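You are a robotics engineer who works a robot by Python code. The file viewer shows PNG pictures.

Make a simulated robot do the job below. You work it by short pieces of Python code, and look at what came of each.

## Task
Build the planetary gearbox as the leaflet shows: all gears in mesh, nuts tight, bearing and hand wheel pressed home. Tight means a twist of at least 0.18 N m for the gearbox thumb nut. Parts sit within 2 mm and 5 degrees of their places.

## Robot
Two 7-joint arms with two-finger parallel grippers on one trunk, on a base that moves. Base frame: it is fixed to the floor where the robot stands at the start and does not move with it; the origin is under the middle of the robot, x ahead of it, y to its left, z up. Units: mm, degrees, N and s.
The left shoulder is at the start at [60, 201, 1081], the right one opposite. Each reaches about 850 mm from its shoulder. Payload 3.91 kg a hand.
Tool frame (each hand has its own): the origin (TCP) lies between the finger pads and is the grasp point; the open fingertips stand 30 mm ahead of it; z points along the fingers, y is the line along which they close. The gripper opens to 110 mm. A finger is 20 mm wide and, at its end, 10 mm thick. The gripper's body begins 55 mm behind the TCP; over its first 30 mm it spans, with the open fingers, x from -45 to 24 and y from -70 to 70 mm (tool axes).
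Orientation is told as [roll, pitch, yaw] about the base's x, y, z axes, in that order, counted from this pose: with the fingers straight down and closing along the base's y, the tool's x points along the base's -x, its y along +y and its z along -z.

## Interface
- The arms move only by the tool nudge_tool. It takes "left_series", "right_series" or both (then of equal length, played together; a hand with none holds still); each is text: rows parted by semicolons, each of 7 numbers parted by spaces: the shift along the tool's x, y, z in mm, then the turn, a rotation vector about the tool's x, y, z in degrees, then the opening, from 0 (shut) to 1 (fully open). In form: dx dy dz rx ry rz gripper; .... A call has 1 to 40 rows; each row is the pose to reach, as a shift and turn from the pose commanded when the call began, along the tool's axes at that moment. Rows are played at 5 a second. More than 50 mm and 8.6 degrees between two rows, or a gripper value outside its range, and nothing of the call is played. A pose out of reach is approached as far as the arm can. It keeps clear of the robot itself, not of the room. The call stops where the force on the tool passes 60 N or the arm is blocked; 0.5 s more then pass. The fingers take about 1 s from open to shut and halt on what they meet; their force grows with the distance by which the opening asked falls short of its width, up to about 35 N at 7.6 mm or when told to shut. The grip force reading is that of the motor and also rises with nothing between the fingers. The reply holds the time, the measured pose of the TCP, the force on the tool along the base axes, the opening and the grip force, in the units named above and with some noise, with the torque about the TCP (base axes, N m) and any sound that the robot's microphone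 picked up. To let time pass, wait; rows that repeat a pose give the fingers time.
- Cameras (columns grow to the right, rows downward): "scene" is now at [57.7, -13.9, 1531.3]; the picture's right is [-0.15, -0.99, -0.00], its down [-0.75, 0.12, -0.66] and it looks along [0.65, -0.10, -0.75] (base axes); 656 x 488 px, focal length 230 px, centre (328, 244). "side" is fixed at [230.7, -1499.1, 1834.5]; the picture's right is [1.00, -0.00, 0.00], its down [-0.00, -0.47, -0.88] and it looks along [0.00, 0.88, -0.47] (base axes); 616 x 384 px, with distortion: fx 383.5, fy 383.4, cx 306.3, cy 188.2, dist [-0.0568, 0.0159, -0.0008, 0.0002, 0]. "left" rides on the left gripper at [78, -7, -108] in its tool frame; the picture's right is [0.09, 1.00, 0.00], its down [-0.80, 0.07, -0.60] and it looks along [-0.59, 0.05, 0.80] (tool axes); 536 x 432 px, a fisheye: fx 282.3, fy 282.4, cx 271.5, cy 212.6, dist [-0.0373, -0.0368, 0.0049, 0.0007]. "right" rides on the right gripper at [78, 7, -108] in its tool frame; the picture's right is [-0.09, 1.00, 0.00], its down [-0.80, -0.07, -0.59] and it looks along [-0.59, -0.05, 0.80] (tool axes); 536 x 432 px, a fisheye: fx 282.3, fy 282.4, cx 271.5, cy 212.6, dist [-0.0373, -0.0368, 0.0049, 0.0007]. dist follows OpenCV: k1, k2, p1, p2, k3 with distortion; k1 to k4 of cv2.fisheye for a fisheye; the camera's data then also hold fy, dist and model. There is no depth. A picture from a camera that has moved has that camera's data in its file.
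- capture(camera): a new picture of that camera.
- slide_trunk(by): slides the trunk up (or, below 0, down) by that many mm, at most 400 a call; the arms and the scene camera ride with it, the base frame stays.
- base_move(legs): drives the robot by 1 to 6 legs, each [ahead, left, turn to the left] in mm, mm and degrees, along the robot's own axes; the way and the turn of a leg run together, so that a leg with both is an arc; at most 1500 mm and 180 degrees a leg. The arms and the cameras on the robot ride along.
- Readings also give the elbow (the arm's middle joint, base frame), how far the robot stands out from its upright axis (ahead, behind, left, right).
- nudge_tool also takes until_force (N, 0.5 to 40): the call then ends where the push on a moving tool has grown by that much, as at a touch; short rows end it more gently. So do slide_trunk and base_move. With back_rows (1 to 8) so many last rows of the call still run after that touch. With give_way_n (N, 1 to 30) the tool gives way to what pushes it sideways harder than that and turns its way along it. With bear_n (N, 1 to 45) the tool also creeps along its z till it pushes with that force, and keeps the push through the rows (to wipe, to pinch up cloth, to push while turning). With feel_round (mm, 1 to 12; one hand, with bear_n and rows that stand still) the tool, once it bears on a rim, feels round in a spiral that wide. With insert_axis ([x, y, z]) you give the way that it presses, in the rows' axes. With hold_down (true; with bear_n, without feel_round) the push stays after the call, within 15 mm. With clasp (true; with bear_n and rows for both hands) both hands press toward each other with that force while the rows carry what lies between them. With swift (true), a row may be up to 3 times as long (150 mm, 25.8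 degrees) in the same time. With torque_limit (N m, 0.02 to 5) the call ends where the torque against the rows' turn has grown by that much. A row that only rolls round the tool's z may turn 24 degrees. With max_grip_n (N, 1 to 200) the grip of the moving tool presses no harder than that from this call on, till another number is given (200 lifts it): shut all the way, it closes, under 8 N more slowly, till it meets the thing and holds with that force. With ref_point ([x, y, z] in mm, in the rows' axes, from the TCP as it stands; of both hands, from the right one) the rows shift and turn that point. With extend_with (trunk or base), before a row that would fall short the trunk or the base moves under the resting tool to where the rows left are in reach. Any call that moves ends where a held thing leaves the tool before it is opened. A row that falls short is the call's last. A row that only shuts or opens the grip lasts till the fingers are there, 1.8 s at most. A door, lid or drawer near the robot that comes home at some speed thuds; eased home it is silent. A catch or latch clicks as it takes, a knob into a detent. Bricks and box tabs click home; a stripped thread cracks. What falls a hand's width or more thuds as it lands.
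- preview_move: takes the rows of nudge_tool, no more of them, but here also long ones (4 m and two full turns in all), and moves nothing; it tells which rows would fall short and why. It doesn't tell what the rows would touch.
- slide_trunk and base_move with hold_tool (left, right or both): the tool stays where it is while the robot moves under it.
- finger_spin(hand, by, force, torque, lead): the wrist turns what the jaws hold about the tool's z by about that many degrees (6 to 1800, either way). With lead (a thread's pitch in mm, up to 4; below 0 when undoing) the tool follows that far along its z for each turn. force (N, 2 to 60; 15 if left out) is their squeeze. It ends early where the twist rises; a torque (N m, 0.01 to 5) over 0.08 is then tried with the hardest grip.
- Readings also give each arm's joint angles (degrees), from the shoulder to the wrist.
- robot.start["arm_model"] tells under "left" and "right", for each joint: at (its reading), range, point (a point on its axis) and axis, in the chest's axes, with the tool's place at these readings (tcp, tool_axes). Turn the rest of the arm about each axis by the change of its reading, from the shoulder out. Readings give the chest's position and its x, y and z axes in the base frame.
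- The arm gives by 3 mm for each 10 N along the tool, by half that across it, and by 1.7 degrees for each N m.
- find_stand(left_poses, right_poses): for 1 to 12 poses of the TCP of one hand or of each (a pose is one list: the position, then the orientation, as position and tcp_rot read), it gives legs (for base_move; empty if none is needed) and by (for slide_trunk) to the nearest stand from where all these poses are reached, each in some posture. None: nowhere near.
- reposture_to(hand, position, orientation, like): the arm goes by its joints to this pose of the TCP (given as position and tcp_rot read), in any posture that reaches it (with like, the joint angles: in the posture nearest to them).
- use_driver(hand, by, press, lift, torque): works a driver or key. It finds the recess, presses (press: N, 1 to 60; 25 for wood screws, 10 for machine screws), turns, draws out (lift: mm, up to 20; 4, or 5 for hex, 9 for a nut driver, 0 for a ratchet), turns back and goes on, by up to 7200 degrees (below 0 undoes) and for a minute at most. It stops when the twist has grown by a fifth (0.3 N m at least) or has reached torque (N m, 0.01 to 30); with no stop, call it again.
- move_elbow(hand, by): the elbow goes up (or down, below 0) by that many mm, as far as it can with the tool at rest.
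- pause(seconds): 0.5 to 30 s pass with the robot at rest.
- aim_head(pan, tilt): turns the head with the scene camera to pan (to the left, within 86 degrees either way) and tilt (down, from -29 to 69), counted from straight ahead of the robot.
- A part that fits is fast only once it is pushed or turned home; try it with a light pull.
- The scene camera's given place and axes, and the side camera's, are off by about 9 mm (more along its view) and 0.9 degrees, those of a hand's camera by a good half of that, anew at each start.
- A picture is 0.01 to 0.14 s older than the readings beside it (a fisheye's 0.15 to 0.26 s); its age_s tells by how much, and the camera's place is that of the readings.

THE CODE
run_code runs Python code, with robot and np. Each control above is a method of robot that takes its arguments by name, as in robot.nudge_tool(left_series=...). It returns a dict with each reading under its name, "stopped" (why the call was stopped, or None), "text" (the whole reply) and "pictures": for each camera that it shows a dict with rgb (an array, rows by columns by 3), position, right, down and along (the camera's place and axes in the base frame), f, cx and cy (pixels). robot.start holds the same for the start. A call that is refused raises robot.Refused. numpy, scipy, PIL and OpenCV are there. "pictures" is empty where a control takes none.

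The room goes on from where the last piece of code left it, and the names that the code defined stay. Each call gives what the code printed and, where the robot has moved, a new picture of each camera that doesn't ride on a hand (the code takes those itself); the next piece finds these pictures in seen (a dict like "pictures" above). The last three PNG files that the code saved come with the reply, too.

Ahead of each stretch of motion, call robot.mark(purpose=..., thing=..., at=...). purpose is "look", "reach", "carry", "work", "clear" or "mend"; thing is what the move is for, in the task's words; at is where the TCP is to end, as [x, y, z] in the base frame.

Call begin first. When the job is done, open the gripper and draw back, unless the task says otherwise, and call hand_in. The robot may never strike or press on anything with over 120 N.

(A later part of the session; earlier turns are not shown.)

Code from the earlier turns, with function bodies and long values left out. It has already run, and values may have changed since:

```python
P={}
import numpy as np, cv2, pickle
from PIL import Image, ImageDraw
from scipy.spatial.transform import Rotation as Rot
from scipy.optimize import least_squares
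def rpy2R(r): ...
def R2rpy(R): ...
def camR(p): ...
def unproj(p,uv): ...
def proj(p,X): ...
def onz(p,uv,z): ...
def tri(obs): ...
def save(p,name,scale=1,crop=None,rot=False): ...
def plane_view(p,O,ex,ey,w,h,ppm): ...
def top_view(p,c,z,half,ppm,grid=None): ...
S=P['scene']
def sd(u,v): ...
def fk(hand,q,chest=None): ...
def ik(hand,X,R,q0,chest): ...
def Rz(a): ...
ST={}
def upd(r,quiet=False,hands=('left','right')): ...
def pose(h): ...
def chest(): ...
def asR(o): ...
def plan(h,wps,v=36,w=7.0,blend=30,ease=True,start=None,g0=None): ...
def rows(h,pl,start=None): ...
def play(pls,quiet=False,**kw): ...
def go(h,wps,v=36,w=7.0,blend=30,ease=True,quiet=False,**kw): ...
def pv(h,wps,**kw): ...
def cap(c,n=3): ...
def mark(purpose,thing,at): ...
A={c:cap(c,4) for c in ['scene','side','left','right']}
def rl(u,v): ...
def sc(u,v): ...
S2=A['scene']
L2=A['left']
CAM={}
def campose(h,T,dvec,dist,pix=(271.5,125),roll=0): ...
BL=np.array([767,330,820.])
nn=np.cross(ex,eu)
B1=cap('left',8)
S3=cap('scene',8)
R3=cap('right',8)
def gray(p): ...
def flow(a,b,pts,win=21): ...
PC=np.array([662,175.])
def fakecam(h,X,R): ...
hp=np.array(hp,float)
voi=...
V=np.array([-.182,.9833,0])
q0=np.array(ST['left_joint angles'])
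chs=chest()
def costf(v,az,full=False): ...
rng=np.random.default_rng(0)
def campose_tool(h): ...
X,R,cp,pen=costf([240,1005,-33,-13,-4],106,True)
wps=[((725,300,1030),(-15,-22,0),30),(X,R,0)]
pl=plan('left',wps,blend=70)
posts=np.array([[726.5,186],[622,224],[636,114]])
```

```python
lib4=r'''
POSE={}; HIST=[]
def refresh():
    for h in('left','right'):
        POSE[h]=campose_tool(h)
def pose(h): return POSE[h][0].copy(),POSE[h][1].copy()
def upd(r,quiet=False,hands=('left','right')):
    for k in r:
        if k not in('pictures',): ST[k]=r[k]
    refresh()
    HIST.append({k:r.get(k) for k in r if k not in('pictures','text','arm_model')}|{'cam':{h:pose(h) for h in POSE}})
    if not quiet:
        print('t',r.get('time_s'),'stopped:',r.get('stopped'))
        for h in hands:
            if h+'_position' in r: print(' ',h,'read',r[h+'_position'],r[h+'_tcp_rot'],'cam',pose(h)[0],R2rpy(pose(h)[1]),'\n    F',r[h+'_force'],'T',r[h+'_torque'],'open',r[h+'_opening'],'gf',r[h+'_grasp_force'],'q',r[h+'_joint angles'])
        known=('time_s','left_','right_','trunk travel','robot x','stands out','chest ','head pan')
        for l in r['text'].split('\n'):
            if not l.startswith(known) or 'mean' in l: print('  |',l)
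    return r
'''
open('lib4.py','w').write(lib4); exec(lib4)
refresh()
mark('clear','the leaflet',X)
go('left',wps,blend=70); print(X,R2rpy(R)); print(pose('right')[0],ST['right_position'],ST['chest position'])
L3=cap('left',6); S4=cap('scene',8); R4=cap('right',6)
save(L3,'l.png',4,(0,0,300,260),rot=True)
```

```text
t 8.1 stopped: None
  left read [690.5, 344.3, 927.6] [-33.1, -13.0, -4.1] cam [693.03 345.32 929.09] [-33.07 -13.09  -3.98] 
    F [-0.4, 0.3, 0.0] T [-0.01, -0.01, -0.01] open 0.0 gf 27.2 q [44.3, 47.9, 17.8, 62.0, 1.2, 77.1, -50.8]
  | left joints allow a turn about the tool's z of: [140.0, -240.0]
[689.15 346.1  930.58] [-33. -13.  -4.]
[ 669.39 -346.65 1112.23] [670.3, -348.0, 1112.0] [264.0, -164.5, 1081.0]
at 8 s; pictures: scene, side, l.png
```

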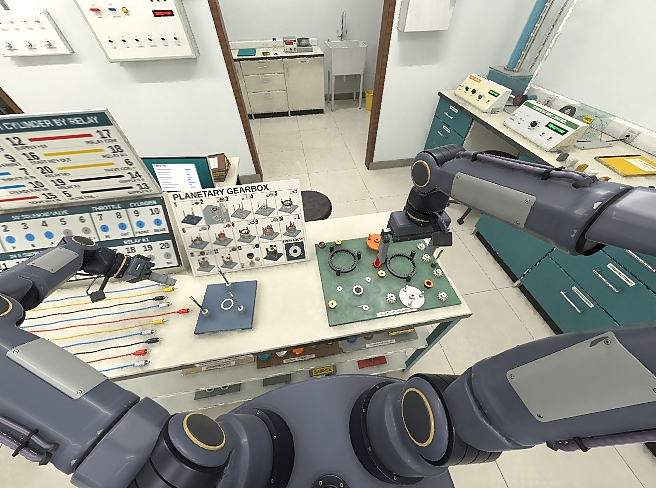

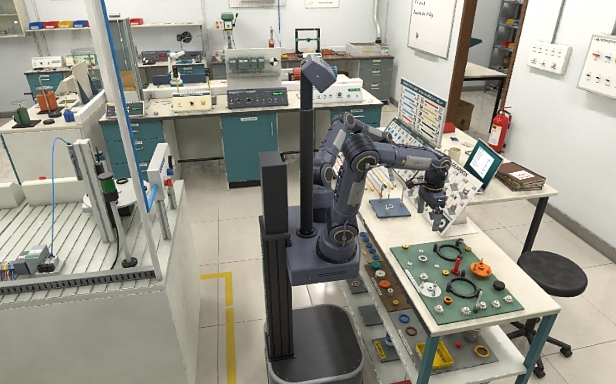

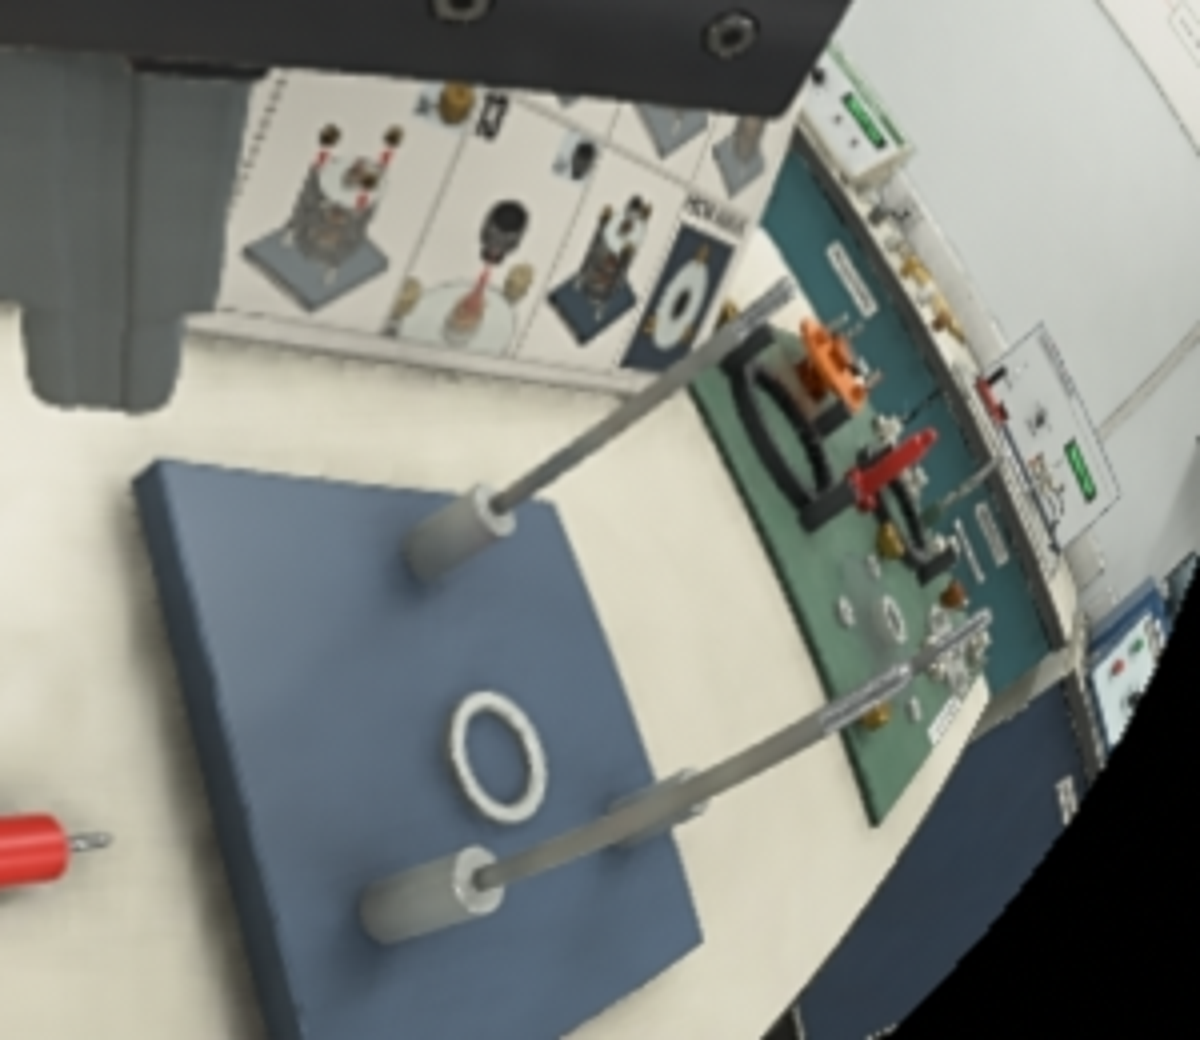

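```python
print(R3['position'],R4['position'],np.degrees(Rot.from_matrix(camR(R4)@camR(R3).T).as_rotvec()))
pts=np.array([rl(408,610),rl(290,656),rl(552,660),rl(730,597),rl(535,542),rl(772,652)])
print(np.c_[flow(R3,R4,pts)-pts, proj(R4,onz(R3,pts,830))-pts])
print(S3['position'],S4['position'],np.degrees(Rot.from_matrix(camR(S4)@camR(S3).T).as_rotvec()))
pts=np.array([sc(750,480),sc(647,537),sc(884,512),sc(1033,455),sc(228,537)])
print(np.c_[flow(S3,S4,pts,15)-pts, proj(S4,onz(S3,pts,830))-pts])
def upright(p,T,half,ppm):
    """virtual pinhole view at T, upright; scale ppm at T's distance"""
    T=np.array(T,float); d=T-p['position']; d/=np.linalg.norm(d); rt=np.cross(d,[0,0,1]); rt/=np.linalg.norm(rt); dn=np.cross(d,rt)
    hx,hy=(half,half) if np.isscalar(half) else half
    return plane_view(p,T-rt*hx-dn*hy,rt,dn,2*hx,2*hy,ppm)
def vert(p,T,half,ppm,grid=10):
    """view on the vertical plane through T that faces the camera; ticks give z"""
    T=np.array(T,float); d=T-p['position']; d[2]=0; d/=np.linalg.norm(d); rt=np.cross(d,[0,0,1]); dn=np.array([0,0,-1.])
    hx,hy=(half,half) if np.isscalar(half) else half
    im=plane_view(p,T-rt*hx-dn*hy,rt,dn,2*hx,2*hy,ppm).copy()
    for z in np.arange(np.ceil((T[2]-hy)/grid)*grid,T[2]+hy,grid):
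        v=int(round((T[2]+hy-z)*ppm-.5)); cv2.putText(im,str(int(z)),(2,v+4),0,.4,(255,0,255),1); cv2.drawMarker(im,(int(round(hx*ppm-.5)),v),(255,0,255),cv2.MARKER_CROSS,7,1)
    return im
def show(name,*ims):
    h=max(i.shape[0] for i in ims); Image.fromarray(np.concatenate([np.pad(i,((0,h-i.shape[0]),(0,4),(0,0))) for i in ims],1)).save(name)
show('l.png',vert(L3,(662,175,895),(100,95),5))
```

```text
[ 591.6 -356.4 1220. ] [ 591.2 -353.5 1220.1] [ 0.08  0.07 -0.  ]
[[-0.51 -0.01 -2.36  0.2 ]
 [-0.66 -0.07 -2.17 -0.01]
 [-0.57 -0.02 -2.51  0.4 ]
 [-0.34  0.02 -2.09  0.57]
 [-0.36  0.02 -2.29  0.35]
 [-0.25 -0.01 -2.04  0.67]]
[ 322.  -168.9 1531.3] [ 322.1 -167.5 1531.4] [-0.05  0.    0.  ]
[[ 0.2   0.05  0.22  0.05]
 [ 0.3  -0.06  0.24  0.04]
 [ 0.09 -0.02  0.22  0.07]
 [ 0.27  0.05  0.19  0.09]
 [ 0.22 -0.03  0.2  -0.  ]]
at 8 s; pictures: l.png
```

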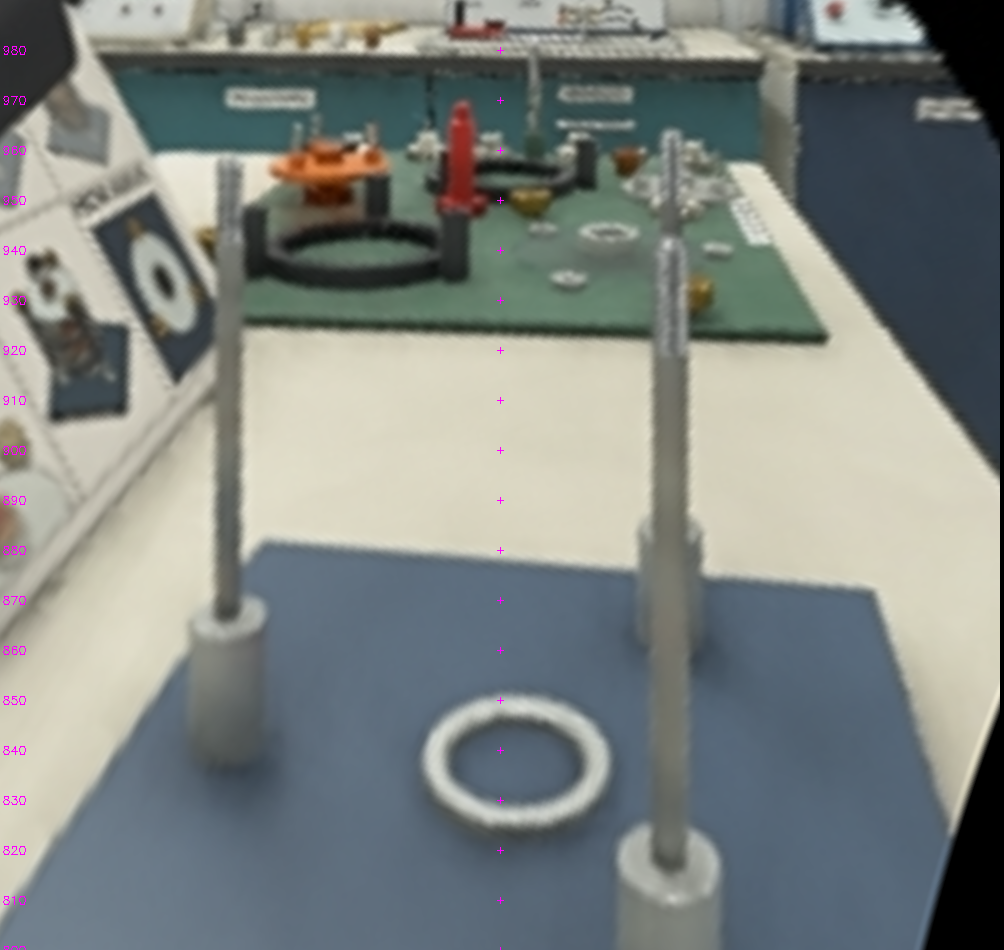

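```python
print(tri([(L2,proj(L2,[919,-126,830])[0]),(B1,(536-1145/2.5-.5,280-519/2.5-.5)),(S2,sc(607,297))]))
X=np.array([916,-125,955.])-V*25
wps=[((860,-215,1030),75,60),(X,100.5,44)]
pv('right',wps,blend=80)
mark('reach','the bearing',[916,-125,857])
go('right',wps,blend=80); print(X)
R5=cap('right',6); L4=cap('left',4); S5=cap('scene',6)
save(R5,'r.png',2.5,(0,0,536,280),rot=True)
save(S5,'s.png',6,(270,170,400,290))
```

```text
(array([ 924.07, -125.2 ,  831.66]), [5.08, 0.84, 5.68])
every row is in reach
t 12.1 stopped: None
  right read [921.6, -150.3, 954.4] [-0.1, 0.0, 100.5] cam [ 920.33 -149.55  954.85] [ -0.23   0.06 100.41] 
    F [0.2, -0.1, 0.3] T [-0.02, 0.02, -0.03] open 43.4 gf 0.0 q [-3.3, 65.6, 22.3, 45.5, -40.5, 79.3, -65.4]
  | right joints allow a turn about the tool's z of: [250.0, -110.0]
[ 920.55 -149.58  955.  ]
at 12 s; pictures: scene, side, r.png, s.png
```

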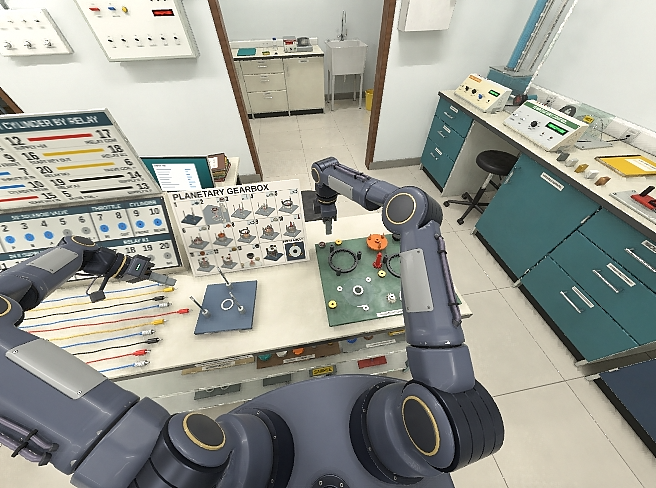

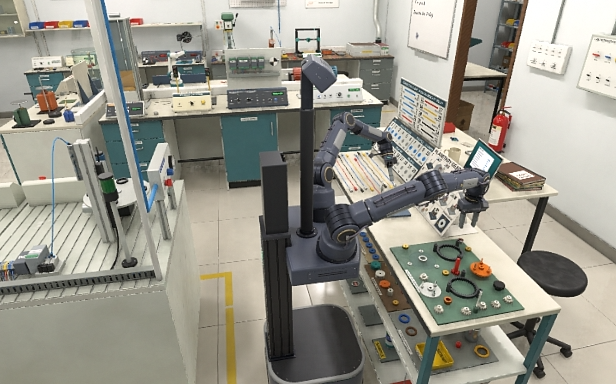

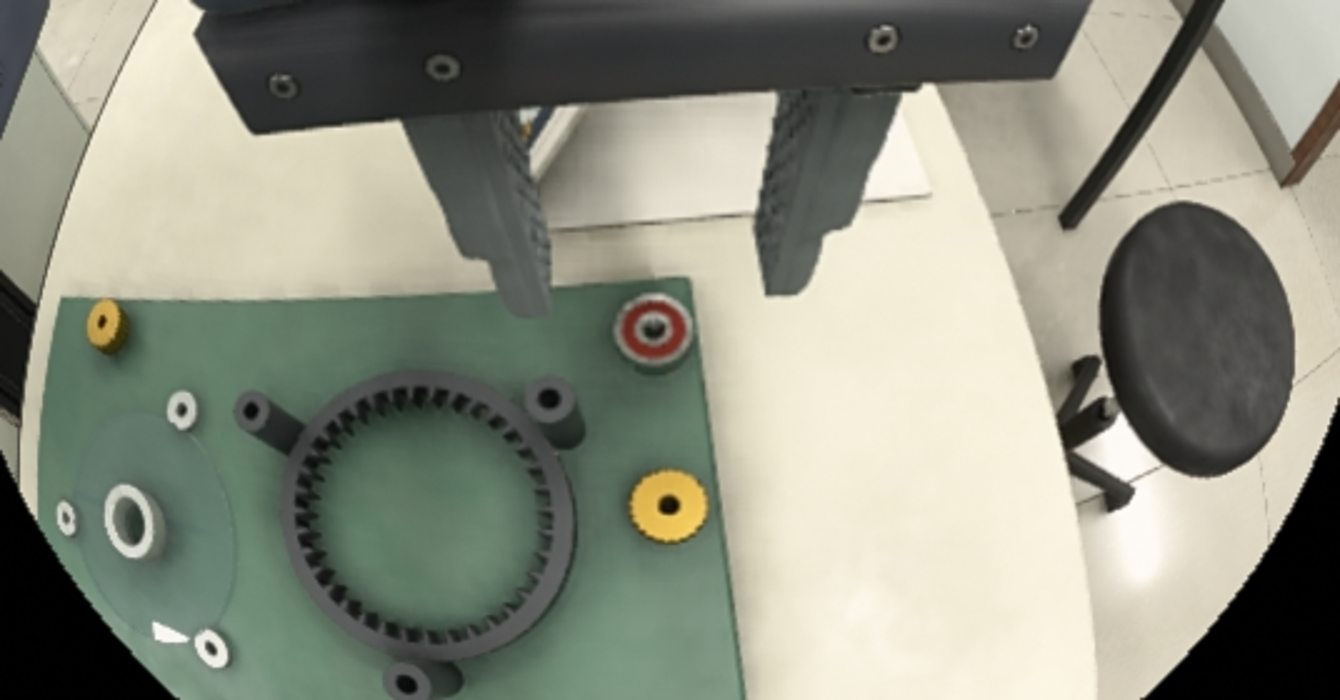

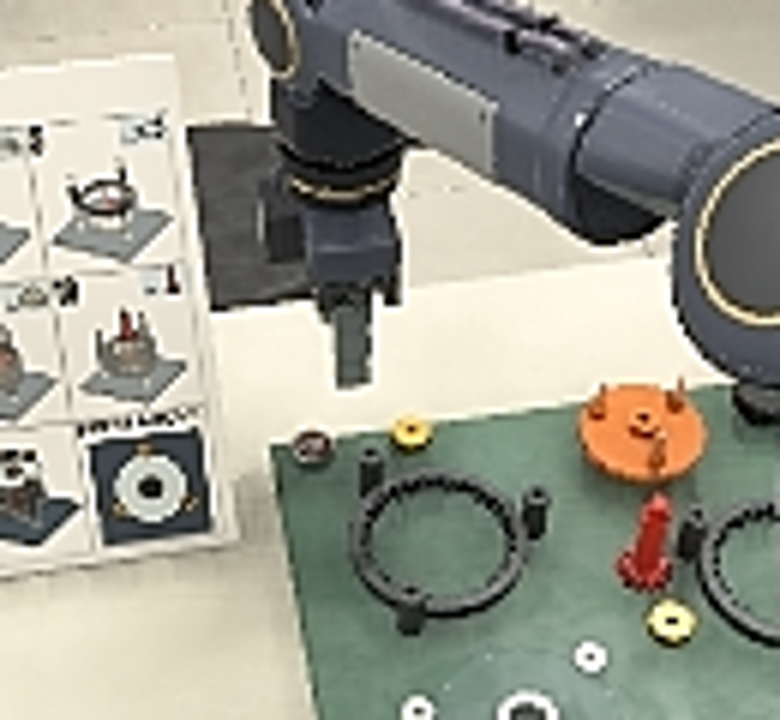

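```python
lib5=r'''
from scipy.ndimage import map_coordinates, gaussian_filter1d
def samp(p,X):
    uv=proj(p,X.reshape(-1,3))
    if '_f' not in p: p['_f']=p['rgb'].astype(np.float32)
    return cv2.remap(p['_f'],uv[:,0].astype(np.float32).reshape(X.shape[:-1]),uv[:,1].astype(np.float32).reshape(X.shape[:-1]),cv2.INTER_CUBIC)
def fitc(p,c,r,pol=0,srch=2.5,arcs=None,w=(1/3,1/3,1/3),it=3,fixr=False,n=72,ret=False):
    """circle in the level plane through c. pol>0: w.rgb rises outward; 0: any colour edge. arcs: base-frame degrees"""
    c=np.array(c,float); a=np.arange(n)*360/n
    if arcs is not None: a=np.array([t for t in a if any(((t-lo)%360)<=(hi-lo) for lo,hi in arcs)])
    a=np.radians(a); D_=np.c_[np.cos(a),np.sin(a),0*a]
    for k in range(it):
        s=np.linspace(-srch,srch,41); X=c+D_[:,None,:]*(r+s)[None,:,None]; I=samp(p,X)
        G=gaussian_filter1d(I,2,axis=1,order=1,mode='nearest')
        g=np.linalg.norm(G,axis=2) if pol==0 else pol*(G@np.array(w))
        j=np.clip(g.argmax(1),1,39); i=np.arange(len(a)); y0,y1,y2=g[i,j-1],g[i,j],g[i,j+1]
        off=np.clip((y0-y2)/(2*(y0-2*y1+y2)-1e-9),-1,1); rr=r+s[j]+off*(s[1]-s[0]); E=c+D_*rr[:,None]
        wt=np.sqrt(np.clip(y1/np.percentile(y1,70),0,1))*((j>1)&(j<39))
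        f=lambda v:wt*(np.linalg.norm(E[:,:2]-v[:2],axis=1)-(r if fixr else v[2]))
        so=least_squares(f,[c[0],c[1],r],loss='cauchy',f_scale=0.25)
        c[:2]=so.x[:2]; r=r if fixr else so.x[2]; srch=max(srch*.7,min(srch,1.5))
    e=np.median(np.abs(so.fun[wt>0])) if (wt>0).any() else 9
    return (c,r,e,E[wt>0]) if ret else (c,r,e)
def drawc(im,c0,half,ppm,cs,col=(0,255,0)):
    hx,hy=(half,half) if np.isscalar(half) else half
    im=im.copy()
    for c,r in cs:
        u=(c0[1]+hy-c[1])*ppm-.5; v=(c0[0]+hx-c[0])*ppm-.5
        for t in np.arange(0,360,10): cv2.circle(im,(int(round(u+r*ppm*np.sin(np.radians(t)))),int(round(v+r*ppm*np.cos(np.radians(t))))),1,col,-1)
    return im
def tile(name,ims,cols,labels=None):
    h=max(i.shape[0] for i in ims); w=max(i.shape[1] for i in ims); R_=-(-len(ims)//cols)
    out=np.zeros((R_*(h+2),cols*(w+2),3),np.uint8)
    for k,i in enumerate(ims):
        i=i.copy()
        if labels: cv2.putText(i,labels[k],(2,12),0,.42,(255,0,255),1)
        out[(k//cols)*(h+2):(k//cols)*(h+2)+i.shape[0],(k%cols)*(w+2):(k%cols)*(w+2)+i.shape[1]]=i
    Image.fromarray(out).save(name)
def blob(p,uv,pol=-1,s=1.0,rad=2):
    g=pol*p['rgb'].astype(np.float32).mean(2); x0,y0=int(round(uv[0]))-10,int(round(uv[1]))-10
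    g=np.pad(g,12,mode='edge')[y0+12:y0+33,x0+12:x0+33]; g=cv2.resize(g,None,fx=10,fy=10,interpolation=cv2.INTER_CUBIC)
    g=cv2.GaussianBlur(g,(0,0),s*10)-cv2.GaussianBlur(g,(0,0),s*16)
    yy,xx=np.mgrid[:210,:210]; xx=x0+(xx+.5)/10-.5; yy=y0+(yy+.5)/10-.5
    g[np.hypot(xx-uv[0],yy-uv[1])>rad]=-1e9; k=np.unravel_index(g.argmax(),g.shape); return np.array([xx[k],yy[k]])
PICS={}; OBS={}; PTS={}; MOUNT={}; PERR={}
def corr(p,e=None,m=None):
    m=MOUNT.get(p['name'],np.zeros(6)) if m is None else m
    q=dict(p); raw=p.get('raw',(p['position'],camR(p))); q['raw']=raw
    pos=raw[0]+raw[1]@m[:3]; R=raw[1]@Rot.from_rotvec(np.radians(m[3:])).as_matrix()
    if e is not None: pos=pos+e[:3]; R=Rot.from_rotvec(np.radians(e[3:])).as_matrix()@R
    q.update(position=pos,right=R[:,0],down=R[:,1],along=R[:,2]); return q
def pic(k): return corr(PICS[k],PERR.get(k))
def addpic(k,p,name=None):
    if name: p['name']=name
    PICS[k]=p; OBS.setdefault(k,{})
def ba(extra=None,verbose=True):
    from collections import Counter
    cnt=Counter(n for k in OBS for n in OBS[k]); names=[n for n in cnt if cnt[n]>=2 or (n in PTS and extra)]
    ks=[k for k in OBS if OBS[k]]; cams=sorted({PICS[k]['name'] for k in ks})
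    for n in names:
        if n not in PTS: PTS[n]=tri([(pic(k),OBS[k][n][:2]) for k in ks if n in OBS[k]])[0]
    x0=np.r_[np.ravel([MOUNT.get(c,np.zeros(6)) for c in cams]),np.ravel([PERR.get(k,np.zeros(6)) for k in ks]),np.ravel([PTS[n] for n in names])]
    nc,nk=len(cams),len(ks); ni={n:i for i,n in enumerate(names)}
    idx={k:[n for n in OBS[k] if n in ni] for k in ks}; O={k:np.array([OBS[k][n] for n in idx[k]]) for k in ks}
    def f(x):
        M=x[:6*nc].reshape(-1,6); E=x[6*nc:6*nc+6*nk].reshape(-1,6); Q=x[6*nc+6*nk:].reshape(-1,3); out=[]
        for c,m in zip(cams,M): out.append(m/(np.array([3,3,4,.35,.35,.35])*(1 if c in('left','right') else 1.8)))
        for k,e in zip(ks,E):
            nm=PICS[k]['name']; out.append(e/(np.array([1,1,.8,.1,.1,.1])*PICS[k].get('sig',1 if nm in('left','right') else .3)))
            q=corr(PICS[k],e,M[cams.index(nm)]); d=(proj(q,Q[[ni[n] for n in idx[k]]])-O[k][:,:2])/O[k][:,2:3]
            out.append((d/np.sqrt(np.sqrt(1+(d*d).sum(1,keepdims=True)/4))).ravel())
        if extra: out.append(extra({n:Q[i] for n,i in ni.items()}))
        return np.concatenate(out)
    s=least_squares(f,x0,max_nfev=15); x=s.x
    sd_=np.sqrt(np.diag(np.linalg.pinv(s.jac.T@s.jac)))
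    for i,c in enumerate(cams):
        MOUNT[c]=x[6*i:6*i+6]
        if verbose: print(c,MOUNT[c],'+-',sd_[6*i:6*i+6])
    for i,k in enumerate(ks): PERR[k]=x[6*nc+6*i:6*nc+6*i+6]
    for n,i in ni.items():
        PTS[n]=x[6*nc+6*nk+3*i:][:3]
        if verbose>1: print('%-8s'%n,PTS[n],'+-',sd_[6*nc+6*nk+3*i:][:3],cnt[n])
    for k in ks:
        d=np.linalg.norm(proj(pic(k),[PTS[n] for n in idx[k]])-O[k][:,:2],axis=1)
        if verbose: print(k,len(d),'rms %.2f'%np.sqrt((d**2).mean()),PERR[k],[(n,round(float(e),1)) for n,e,sg in zip(idx[k],d,O[k][:,2]) if e>2.5*sg])
'''
open('lib5.py','w').write(lib5); exec(lib5)
for k,p,nm in[('R4',R4,'right'),('R5',R5,'right'),('L2',L2,'left'),('L4',L4,'left'),('S4',S4,'scene'),('S0',S,'scene'),('L0',P['left'],'left'),('R0',P['right'],'right'),('B1',B1,'left'),('D',A['side'],'side')]: addpic(k,p,nm)
def t1(u,v): return proj(R3,[990-v/2.6,-85-u/2.6,830])[0]+[-.45,0]
def t2(u,v): return proj(L2,[990-v/2.6,-20-u/2.6,830])[0]
def r5(u,v): return np.array([536-u/2.5-.5,280-v/2.5-.5])
def ob(k,n,uv,sg=.25,pol=-1,s=1.,rad=2):
    uv=blob(PICS[k],uv,pol,s,rad) if pol else np.array(uv); OBS[k][n]=np.r_[uv,sg]
for n,uv in dict(nut1=(225,855),nut2=(676,541),earA=(297,701),earB=(553,604),earC=(508,873),rA1=(180,216),rA2=(465,299),rB1=(728,342),rB2=(1019,279),rB3=(926,562),pl1=(727,777),pl2=(1175,754),pl3=(1203,510),carW=(908,765),carO=(664,122)).items(): ob('R4',n,t1(*uv))
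ob('R4','bush',t1(1075,642),.4,s=3); ob('R4','matNL',t1(222,1027),.6,0); ob('R4','matNR',t1(1301,816),.6,0)
for n,uv in dict(nut1=(390,850),earA=(441,696),earB=(697,601),earC=(651,871),rA2=(686,295),rA3=(469,498),brg=(277,185)).items(): ob('L2',n,t2(*uv))
ob('L2','matNL',t2(350,1023),.6,0); ob('L2','matFL',t2(194,190),.6,0)
for n,uv in dict(nut2=(937,616),carW=(994,709),carO=(936,466),pl1=(946,720),rB2=(1021,538)).items(): ob('L2',n,rl(*uv),.4)
for n,uv in dict(nut1=(102,322),earA=(182,410),earB=(211,649),earC=(66,519)).items(): ob('R5',n,r5(*uv),s=1.2)
for n,uv in dict(rA1=(549,399),rA2=(406,684),rA3=(250,411),nut3=(668,505),brg=(653,328)).items(): ob('R5',n,r5(*uv),s=2.5)
ob('R5','matNL',r5(61,297),.6,0); ob('R5','matFL',r5(690,277),.6,0)
for n,uv in dict(nut1=(647,537),nut2=(846,413),nut3=(672,288),earA=(677,474),earB=(792,437),earC=(780,551),carW=(968,501),carO=(828,280)).items(): ob('S4',n,sc(*uv),.35,s=.7,rad=1.2)
ob('S4','matNL',sc(637,622),.7,0); ob('S4','matNR',sc(1164,532),.7,0); ob('S4','matFL',sc(580,296),.7,0)
ims=[top_view(L2,(662,175),835,110,4),top_view(L4,(662,175),835,110,4),top_view(P['left'],(662,175),835,110,4),top_view(R4,(662,175),835,110,4),top_view(S4,(662,175),835,110,4),top_view(P['right'],(662,175),835,110,4)]
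tile('t1.png',[cv2.resize(i,None,fx=.5,fy=.5,interpolation=cv2.INTER_AREA) for i in ims],3,['L2','L4','L0','R4','S4','R0'])
ba(verbose=2)
```

```text
left [ 0.39 -0.21 -1.52  0.07 -0.12 -0.29] +- [1.78 2.21 2.46 0.25 0.23 0.23]
right [-1.88  0.98 -2.18 -0.17 -0.06  0.09] +- [1.91 2.1  2.4  0.2  0.21 0.22]
scene [ 1.14  4.39  9.52 -0.52  0.05  0.64] +- [4.09 4.28 4.37 0.31 0.29 0.3 ]
nut1     [ 661.63 -170.82  833.98] +- [1.19 1.23 3.59] 4
nut2     [ 781.36 -344.46  833.49] +- [1.72 1.92 3.79] 3
earA     [ 724.02 -194.72  823.44] +- [1.22 1.28 3.62] 4
earB     [ 761.82 -295.64  823.69] +- [1.45 1.69 3.62] 4
earC     [ 655.42 -277.95  823.55] +- [1.32 1.6  3.63] 4
rA1      [ 889.33 -165.09  856.03] +- [1.79 1.42 3.66] 2
rA2      [ 858.31 -268.76  856.45] +- [1.73 1.66 3.49] 3
rB2      [ 864.81 -469.53  855.93] +- [2.6  2.84 4.1 ] 2
pl1      [ 692.55 -364.29  825.59] +- [1.56 2.   3.86] 2
carW     [ 693.86 -432.1   835.83] +- [1.76 2.4  4.  ] 3
carO     [ 921.55 -341.49  855.59] +- [2.48 2.09 3.83] 3
matNL    [ 595.41 -161.74  817.05] +- [1.46 1.39 3.87] 4
matNR    [ 677.89 -590.92  821.77] +- [ 3.6   6.83 10.99] 2
rA3      [ 784.4  -190.42  856.82] +- [1.36 1.29 3.39] 2
nut3     [ 929.09 -191.71  833.48] +- [2.05 1.57 4.58] 2
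brg      [ 918.15 -127.9   830.65] +- [1.97 1.46 3.65] 2
matFL    [929.24 -97.28 816.46] +- [2.12 1.66 3.94] 3
R4 13 rms 0.09 [-0.06 -0.07  0.19  0.   -0.    0.01] []
R5 11 rms 0.17 [ 0.14  0.09 -0.08  0.01 -0.   -0.02] []
L2 14 rms 0.23 [-0.08  0.02  0.04 -0.02  0.    0.01] []
S4 11 rms 0.30 [ 0.   -0.   -0.01  0.    0.   -0.  ] []
at 12 s; pictures: t1.png
```

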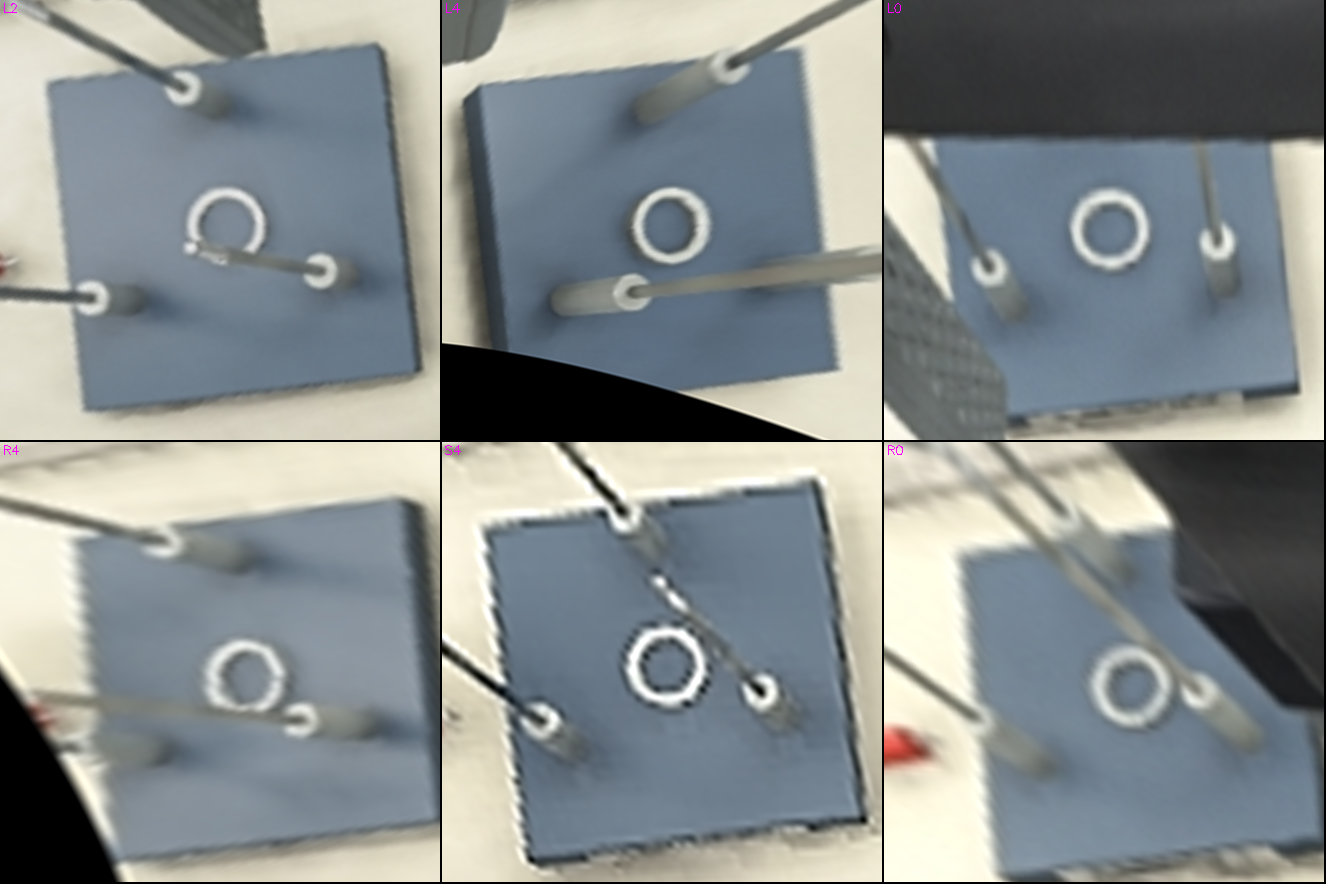

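```python
def tv(k,u,v): return proj(PICS[k],[662+110-(v%442)/2,175+110-(u%442)/2,835])[0]
def obc(k,n,uv,z,r,sg=.25,**kw):
    p=pic(k); c=onz(p,np.array(uv),z); c,r2,e=fitc(p,c,r,**kw); OBS[k][n]=np.r_[proj(p,c)[0],sg]; return c,round(float(r2),2),round(float(e),2)
for k,uv in dict(L2=(227,226),L4=(671,225),L0=(1110,228),R4=(246,679),S4=(666,666),R0=(1130,685)).items(): print(k,obc(k,'seat',tv(k,*uv),833,19.5,pol=-1,srch=3,sg=.25 if k[0]=='L' else .4))
for k,d in dict(L2=dict(sp0=(183,88),sp1=(92,298),sp2=(321,271)),L4=dict(sp0=(728,67),sp1=(631,291)),L0=dict(sp1=(989,268),sp2=(1217,241)),S4=dict(sp0=(625,518),sp1=(541,720),sp2=(761,690)),R4=dict(sp0=(163,542),sp2=(301,720))).items():
    for n,uv in d.items(): ob(k,n,tv(k,*uv),.5,0)
for k,d in dict(L2=dict(cFL=(49,82),cFR=(380,44),cNL=(84,410),cNR=(415,372)),L4=dict(cFL=(482,86),cFR=(804,48),cNR=(838,369)),S4=dict(cFL=(484,525),cFR=(818,480),cNL=(531,860),cNR=(865,817)),L0=dict(cNR=(1299,380)),R4=dict(cFR=(398,497))).items():
    for n,uv in d.items(): ob(k,n,tv(k,*uv),.6,0)
ob('L2','pt2',tv('L2',191,247),.4,1); ob('L2','pt0',rl(226,456),.7,0); ob('L2','pt1',rl(106,570),.7,0)
def l3(u,v): return np.array([300-u/4-.5,260-v/4-.5])
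ob('L4','pt0',l3(787,285),.7,0); ob('L4','pt2',l3(986,616),.7,0); ob('L4','pt1',l3(908,671),.9,0)
ob('S4','pt2',tv('S4',657,580),.5,0); ob('S4','pt1',sc(82,508),.7,0); ob('S4','pt0',sc(190,390),.7,0)
def ex1(Q):
    o=[]
    for g in (('sp0','sp1','sp2'),('pt0','pt1','pt2'),('cFL','cFR','cNL','cNR'),('earA','earB','earC'),('rA1','rA2','rA3','rB2'),('nut1','nut2','nut3'),('matNL','matNR','matFL')):
        z=np.array([Q[n][2] for n in g]); o+=list((z-z.mean())/.15)
    for i in '012': o+=list((Q['sp'+i][:2]-Q['pt'+i][:2])/.15)
    o+=list((np.mean([Q['sp'+i][:2] for i in '012'],0)-Q['seat'][:2])/.1)
    d=np.array([np.linalg.norm(Q[a][:2]-Q[b][:2]) for g in(('sp0','sp1','sp2'),('earA','earB','earC'),('rA1','rA2','rA3')) for a,b in zip(g,g[1:]+g[:1])]); o+=list((d-d.mean())/.15)
    return np.array(o)
ba(verbose=0); ba(ex1,verbose=2)
print('post radius',[np.linalg.norm(PTS['sp'+i][:2]-PTS['seat'][:2]) for i in '012'],[np.degrees(np.arctan2(*(PTS['sp'+i][:2]-PTS['seat'][:2])[::-1])) for i in '012'])
def toolcam(h):
    p=dict(L2); Rc=CAM[h][1]; p.update(position=CAM[h][0],right=Rc[:,0],down=Rc[:,1],along=Rc[:,2],name=h); p.pop('raw',None); p.pop('_f',None); return corr(p)
def toolview(p,h):
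    q=toolcam(h); q['rgb']=p['rgb']; return q
ims=[]
for p,w in((R4,109.9),(R5,43.4)):
    q=toolview(p,'right'); im=plane_view(q,[10,-80,-20],[0,1,0],[0,0,1],160,60,8).copy()
    for y in(-w/2-10,-w/2,w/2,w/2+10):
        for z in (0,10,20,30): cv2.drawMarker(im,(int((y+80)*8),int((z+20)*8)),(255,0,255),cv2.MARKER_CROSS,9,1)
        uv=proj(q,[-10,y,30]); d=unproj(q,uv)[0]; X_=q['position']+d*(10-q['position'][0])/d[0]; cv2.drawMarker(im,(int((X_[1]+80)*8),int((X_[2]+20)*8)),(255,255,0),cv2.MARKER_CROSS,9,1)
    ims.append(im)
tile('t1.png',ims,1)
```

```text
L2 (array([657.24, 171.52, 833.  ]), 19.25, 0.26)
L4 (array([658.98, 165.44, 833.  ]), 19.34, 0.19)
L0 (array([657.88, 172.11, 833.  ]), 19.28, 0.24)
R4 (array([656.69, 167.09, 833.  ]), 18.98, 0.3)
S4 (array([655.4 , 168.83, 833.  ]), 19.02, 0.28)
R0 (array([656.13, 164.49, 833.  ]), 19.4, 0.44)
left [ 0.46 -0.69 -2.13 -0.15 -0.32 -0.29] +- [1.38 1.71 1.96 0.14 0.13 0.14]
right [-0.22  2.34 -4.17 -0.24 -0.05  0.21] +- [1.47 1.61 1.98 0.15 0.15 0.15]
scene [ 2.26  2.46  9.41 -0.48 -0.01  0.91] +- [3.39 3.42 2.98 0.24 0.23 0.17]
nut1     [ 661.72 -170.4   838.74] +- [1.06 1.01 1.98] 4
nut2     [ 780.14 -343.15  838.73] +- [1.35 1.38 1.99] 3
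earA     [ 723.67 -194.25  828.33] +- [1.08 1.03 1.97] 4
earB     [ 761.03 -294.6   828.36] +- [1.21 1.23 1.97] 4
earC     [ 655.42 -276.77  828.33] +- [1.16 1.18 1.97] 4
rA1      [ 887.82 -165.51  861.15] +- [1.3  1.12 1.96] 2
rA2      [ 856.96 -268.07  861.15] +- [1.33 1.23 1.96] 3
rB2      [ 862.62 -467.46  861.15] +- [1.65 1.81 1.97] 2
pl1      [ 692.15 -362.69  830.12] +- [1.35 1.41 2.45] 2
carW     [ 693.27 -430.14  840.22] +- [1.5  1.64 2.67] 3
carO     [ 919.51 -340.58  860.56] +- [1.92 1.51 2.37] 3
matNL    [ 596.09 -161.21  821.91] +- [1.25 1.16 2.13] 4
matNR    [ 678.03 -590.35  821.91] +- [1.94 2.41 2.13] 2
seat     [658.07 169.06 835.91] +- [1.26 1.26 1.8 ] 6
sp0      [719.47 176.41 858.42] +- [1.26 1.29 1.8 ] 4
sp2      [633.79 112.21 858.41] +- [1.22 1.2  1.8 ] 4
cFR      [751.16  94.44 831.7 ] +- [1.34 1.33 1.86] 4
rA3      [ 783.55 -190.14  861.16] +- [1.15 1.05 1.96] 2
nut3     [ 927.14 -191.85  838.74] +- [1.41 1.22 1.99] 2
brg      [ 916.42 -128.53  835.62] +- [1.36 1.14 2.08] 2
matFL    [927.43 -98.28 821.9 ] +- [1.47 1.3  2.13] 3
sp1      [621.03 218.56 858.4 ] +- [1.37 1.37 1.8 ] 4
cFL      [731.06 261.14 831.68] +- [1.56 1.52 1.86] 3
cNL      [565.77 242.02 831.69] +- [1.73 1.85 1.86] 2
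cNR      [585.16  75.41 831.68] +- [1.33 1.29 1.86] 4
pt2      [633.81 112.21 955.76] +- [1.23 1.21 1.88] 3
pt0      [719.49 176.4  955.75] +- [1.27 1.3  1.89] 3
pt1      [621.02 218.55 955.78] +- [1.37 1.38 1.89] 3
R4 17 rms 0.15 [ 0.04 -0.31 -0.07 -0.03  0.01 -0.03] []
R5 11 rms 0.20 [ 0.08  0.26  0.13  0.03 -0.01 -0.03] []
L2 25 rms 0.37 [-0.27  0.05  0.39 -0.04 -0.01  0.06] []
L4 9 rms 0.49 [-0.14  0.17 -0.4   0.04 -0.    0.  ] []
S4 22 rms 0.38 [ 0.01 -0.01 -0.01  0.    0.   -0.  ] []
L0 4 rms 0.33 [ 0.41 -0.51 -0.09 -0.03 -0.02 -0.04] []
R0 1 rms 0.24 [-0.18  0.41  0.17  0.05 -0.01  0.04] []
post radius [np.float64(61.8371308402925), np.float64(61.82484015484918), np.float64(61.820084109382925)] [np.float64(6.831285272824262), np.float64(126.80804377635808), np.float64(-113.1283653664696)]
at 12 s; pictures: t1.png
```

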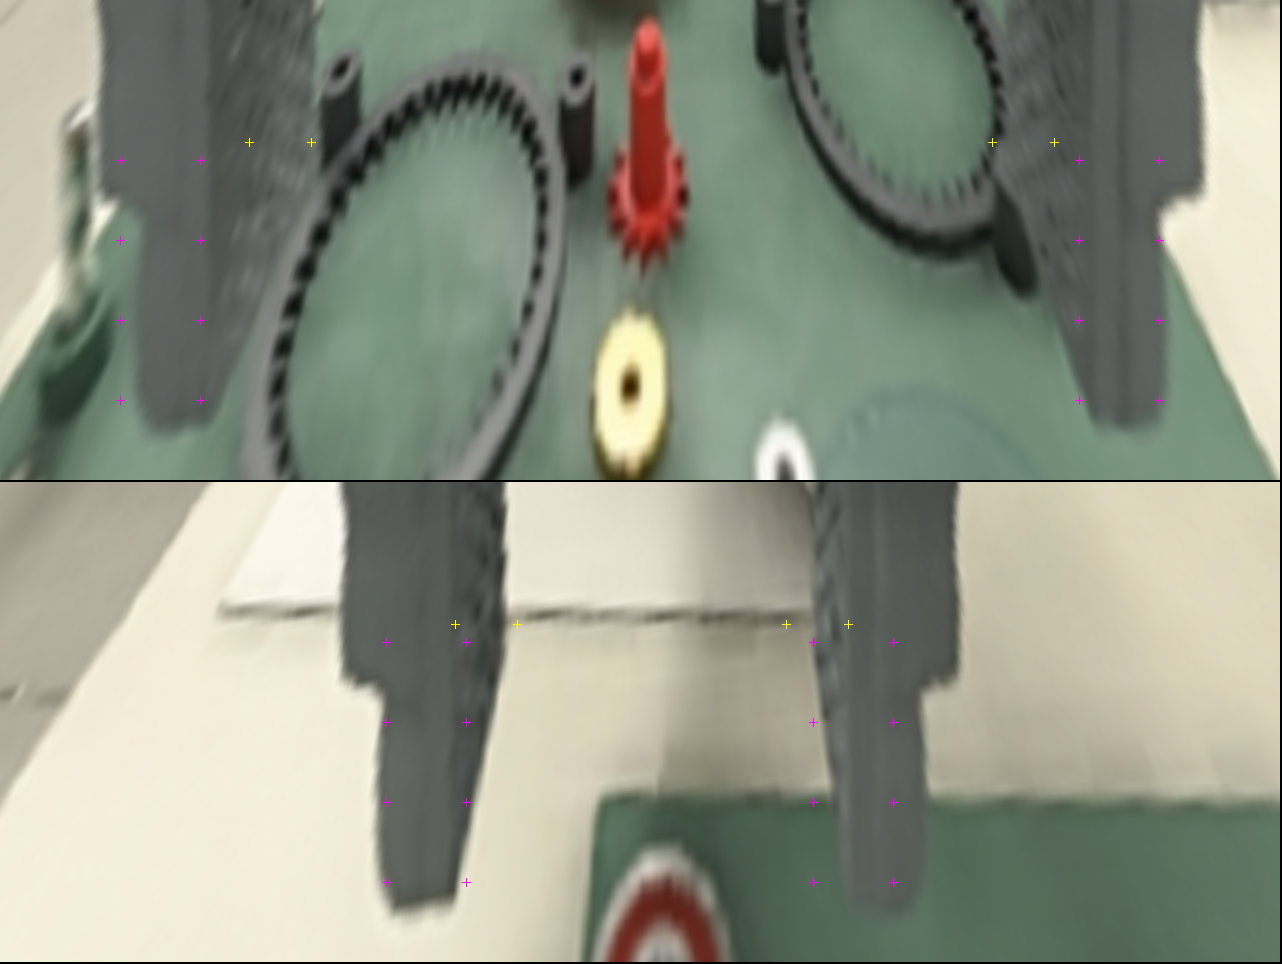

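```python
R6=cap('right',8); print(R6['age_s'],R6['position'],R5['position'],np.abs(R6['rgb'].astype(int)-R5['rgb']).mean())
pts=np.array([OBS['R5'][n][:2] for n in OBS['R5']]); print((flow(R5,R6,pts)-pts).mean(0))
def fingview(p,w,h='right',ppm=8):
    q=toolview(p,h); im=plane_view(q,[10,-80,-20],[0,1,0],[0,0,1],160,60,ppm).astype(float); im=np.clip((im-50)*3,0,255).astype(np.uint8)
    for y in(-w/2-10,-w/2,w/2,w/2+10):
        for z in (0,10,20,30): cv2.drawMarker(im,(int((y+80)*ppm),int((z+20)*ppm)),(255,0,255),cv2.MARKER_CROSS,9,1)
    return im
tile('t1.png',[fingview(R4,109.9),fingview(R6,43.4)],1)
tile('t2.png',[fingview(L2,110.1,'left'),fingview(L4,0,'left')],1)
```

```text
0.251 [ 927.1 -227.5 1062.9] [ 927.1 -227.5 1062.9] 0.45550747420305876
[ 0. -0.]
at 12 s; pictures: t1.png, t2.png
```

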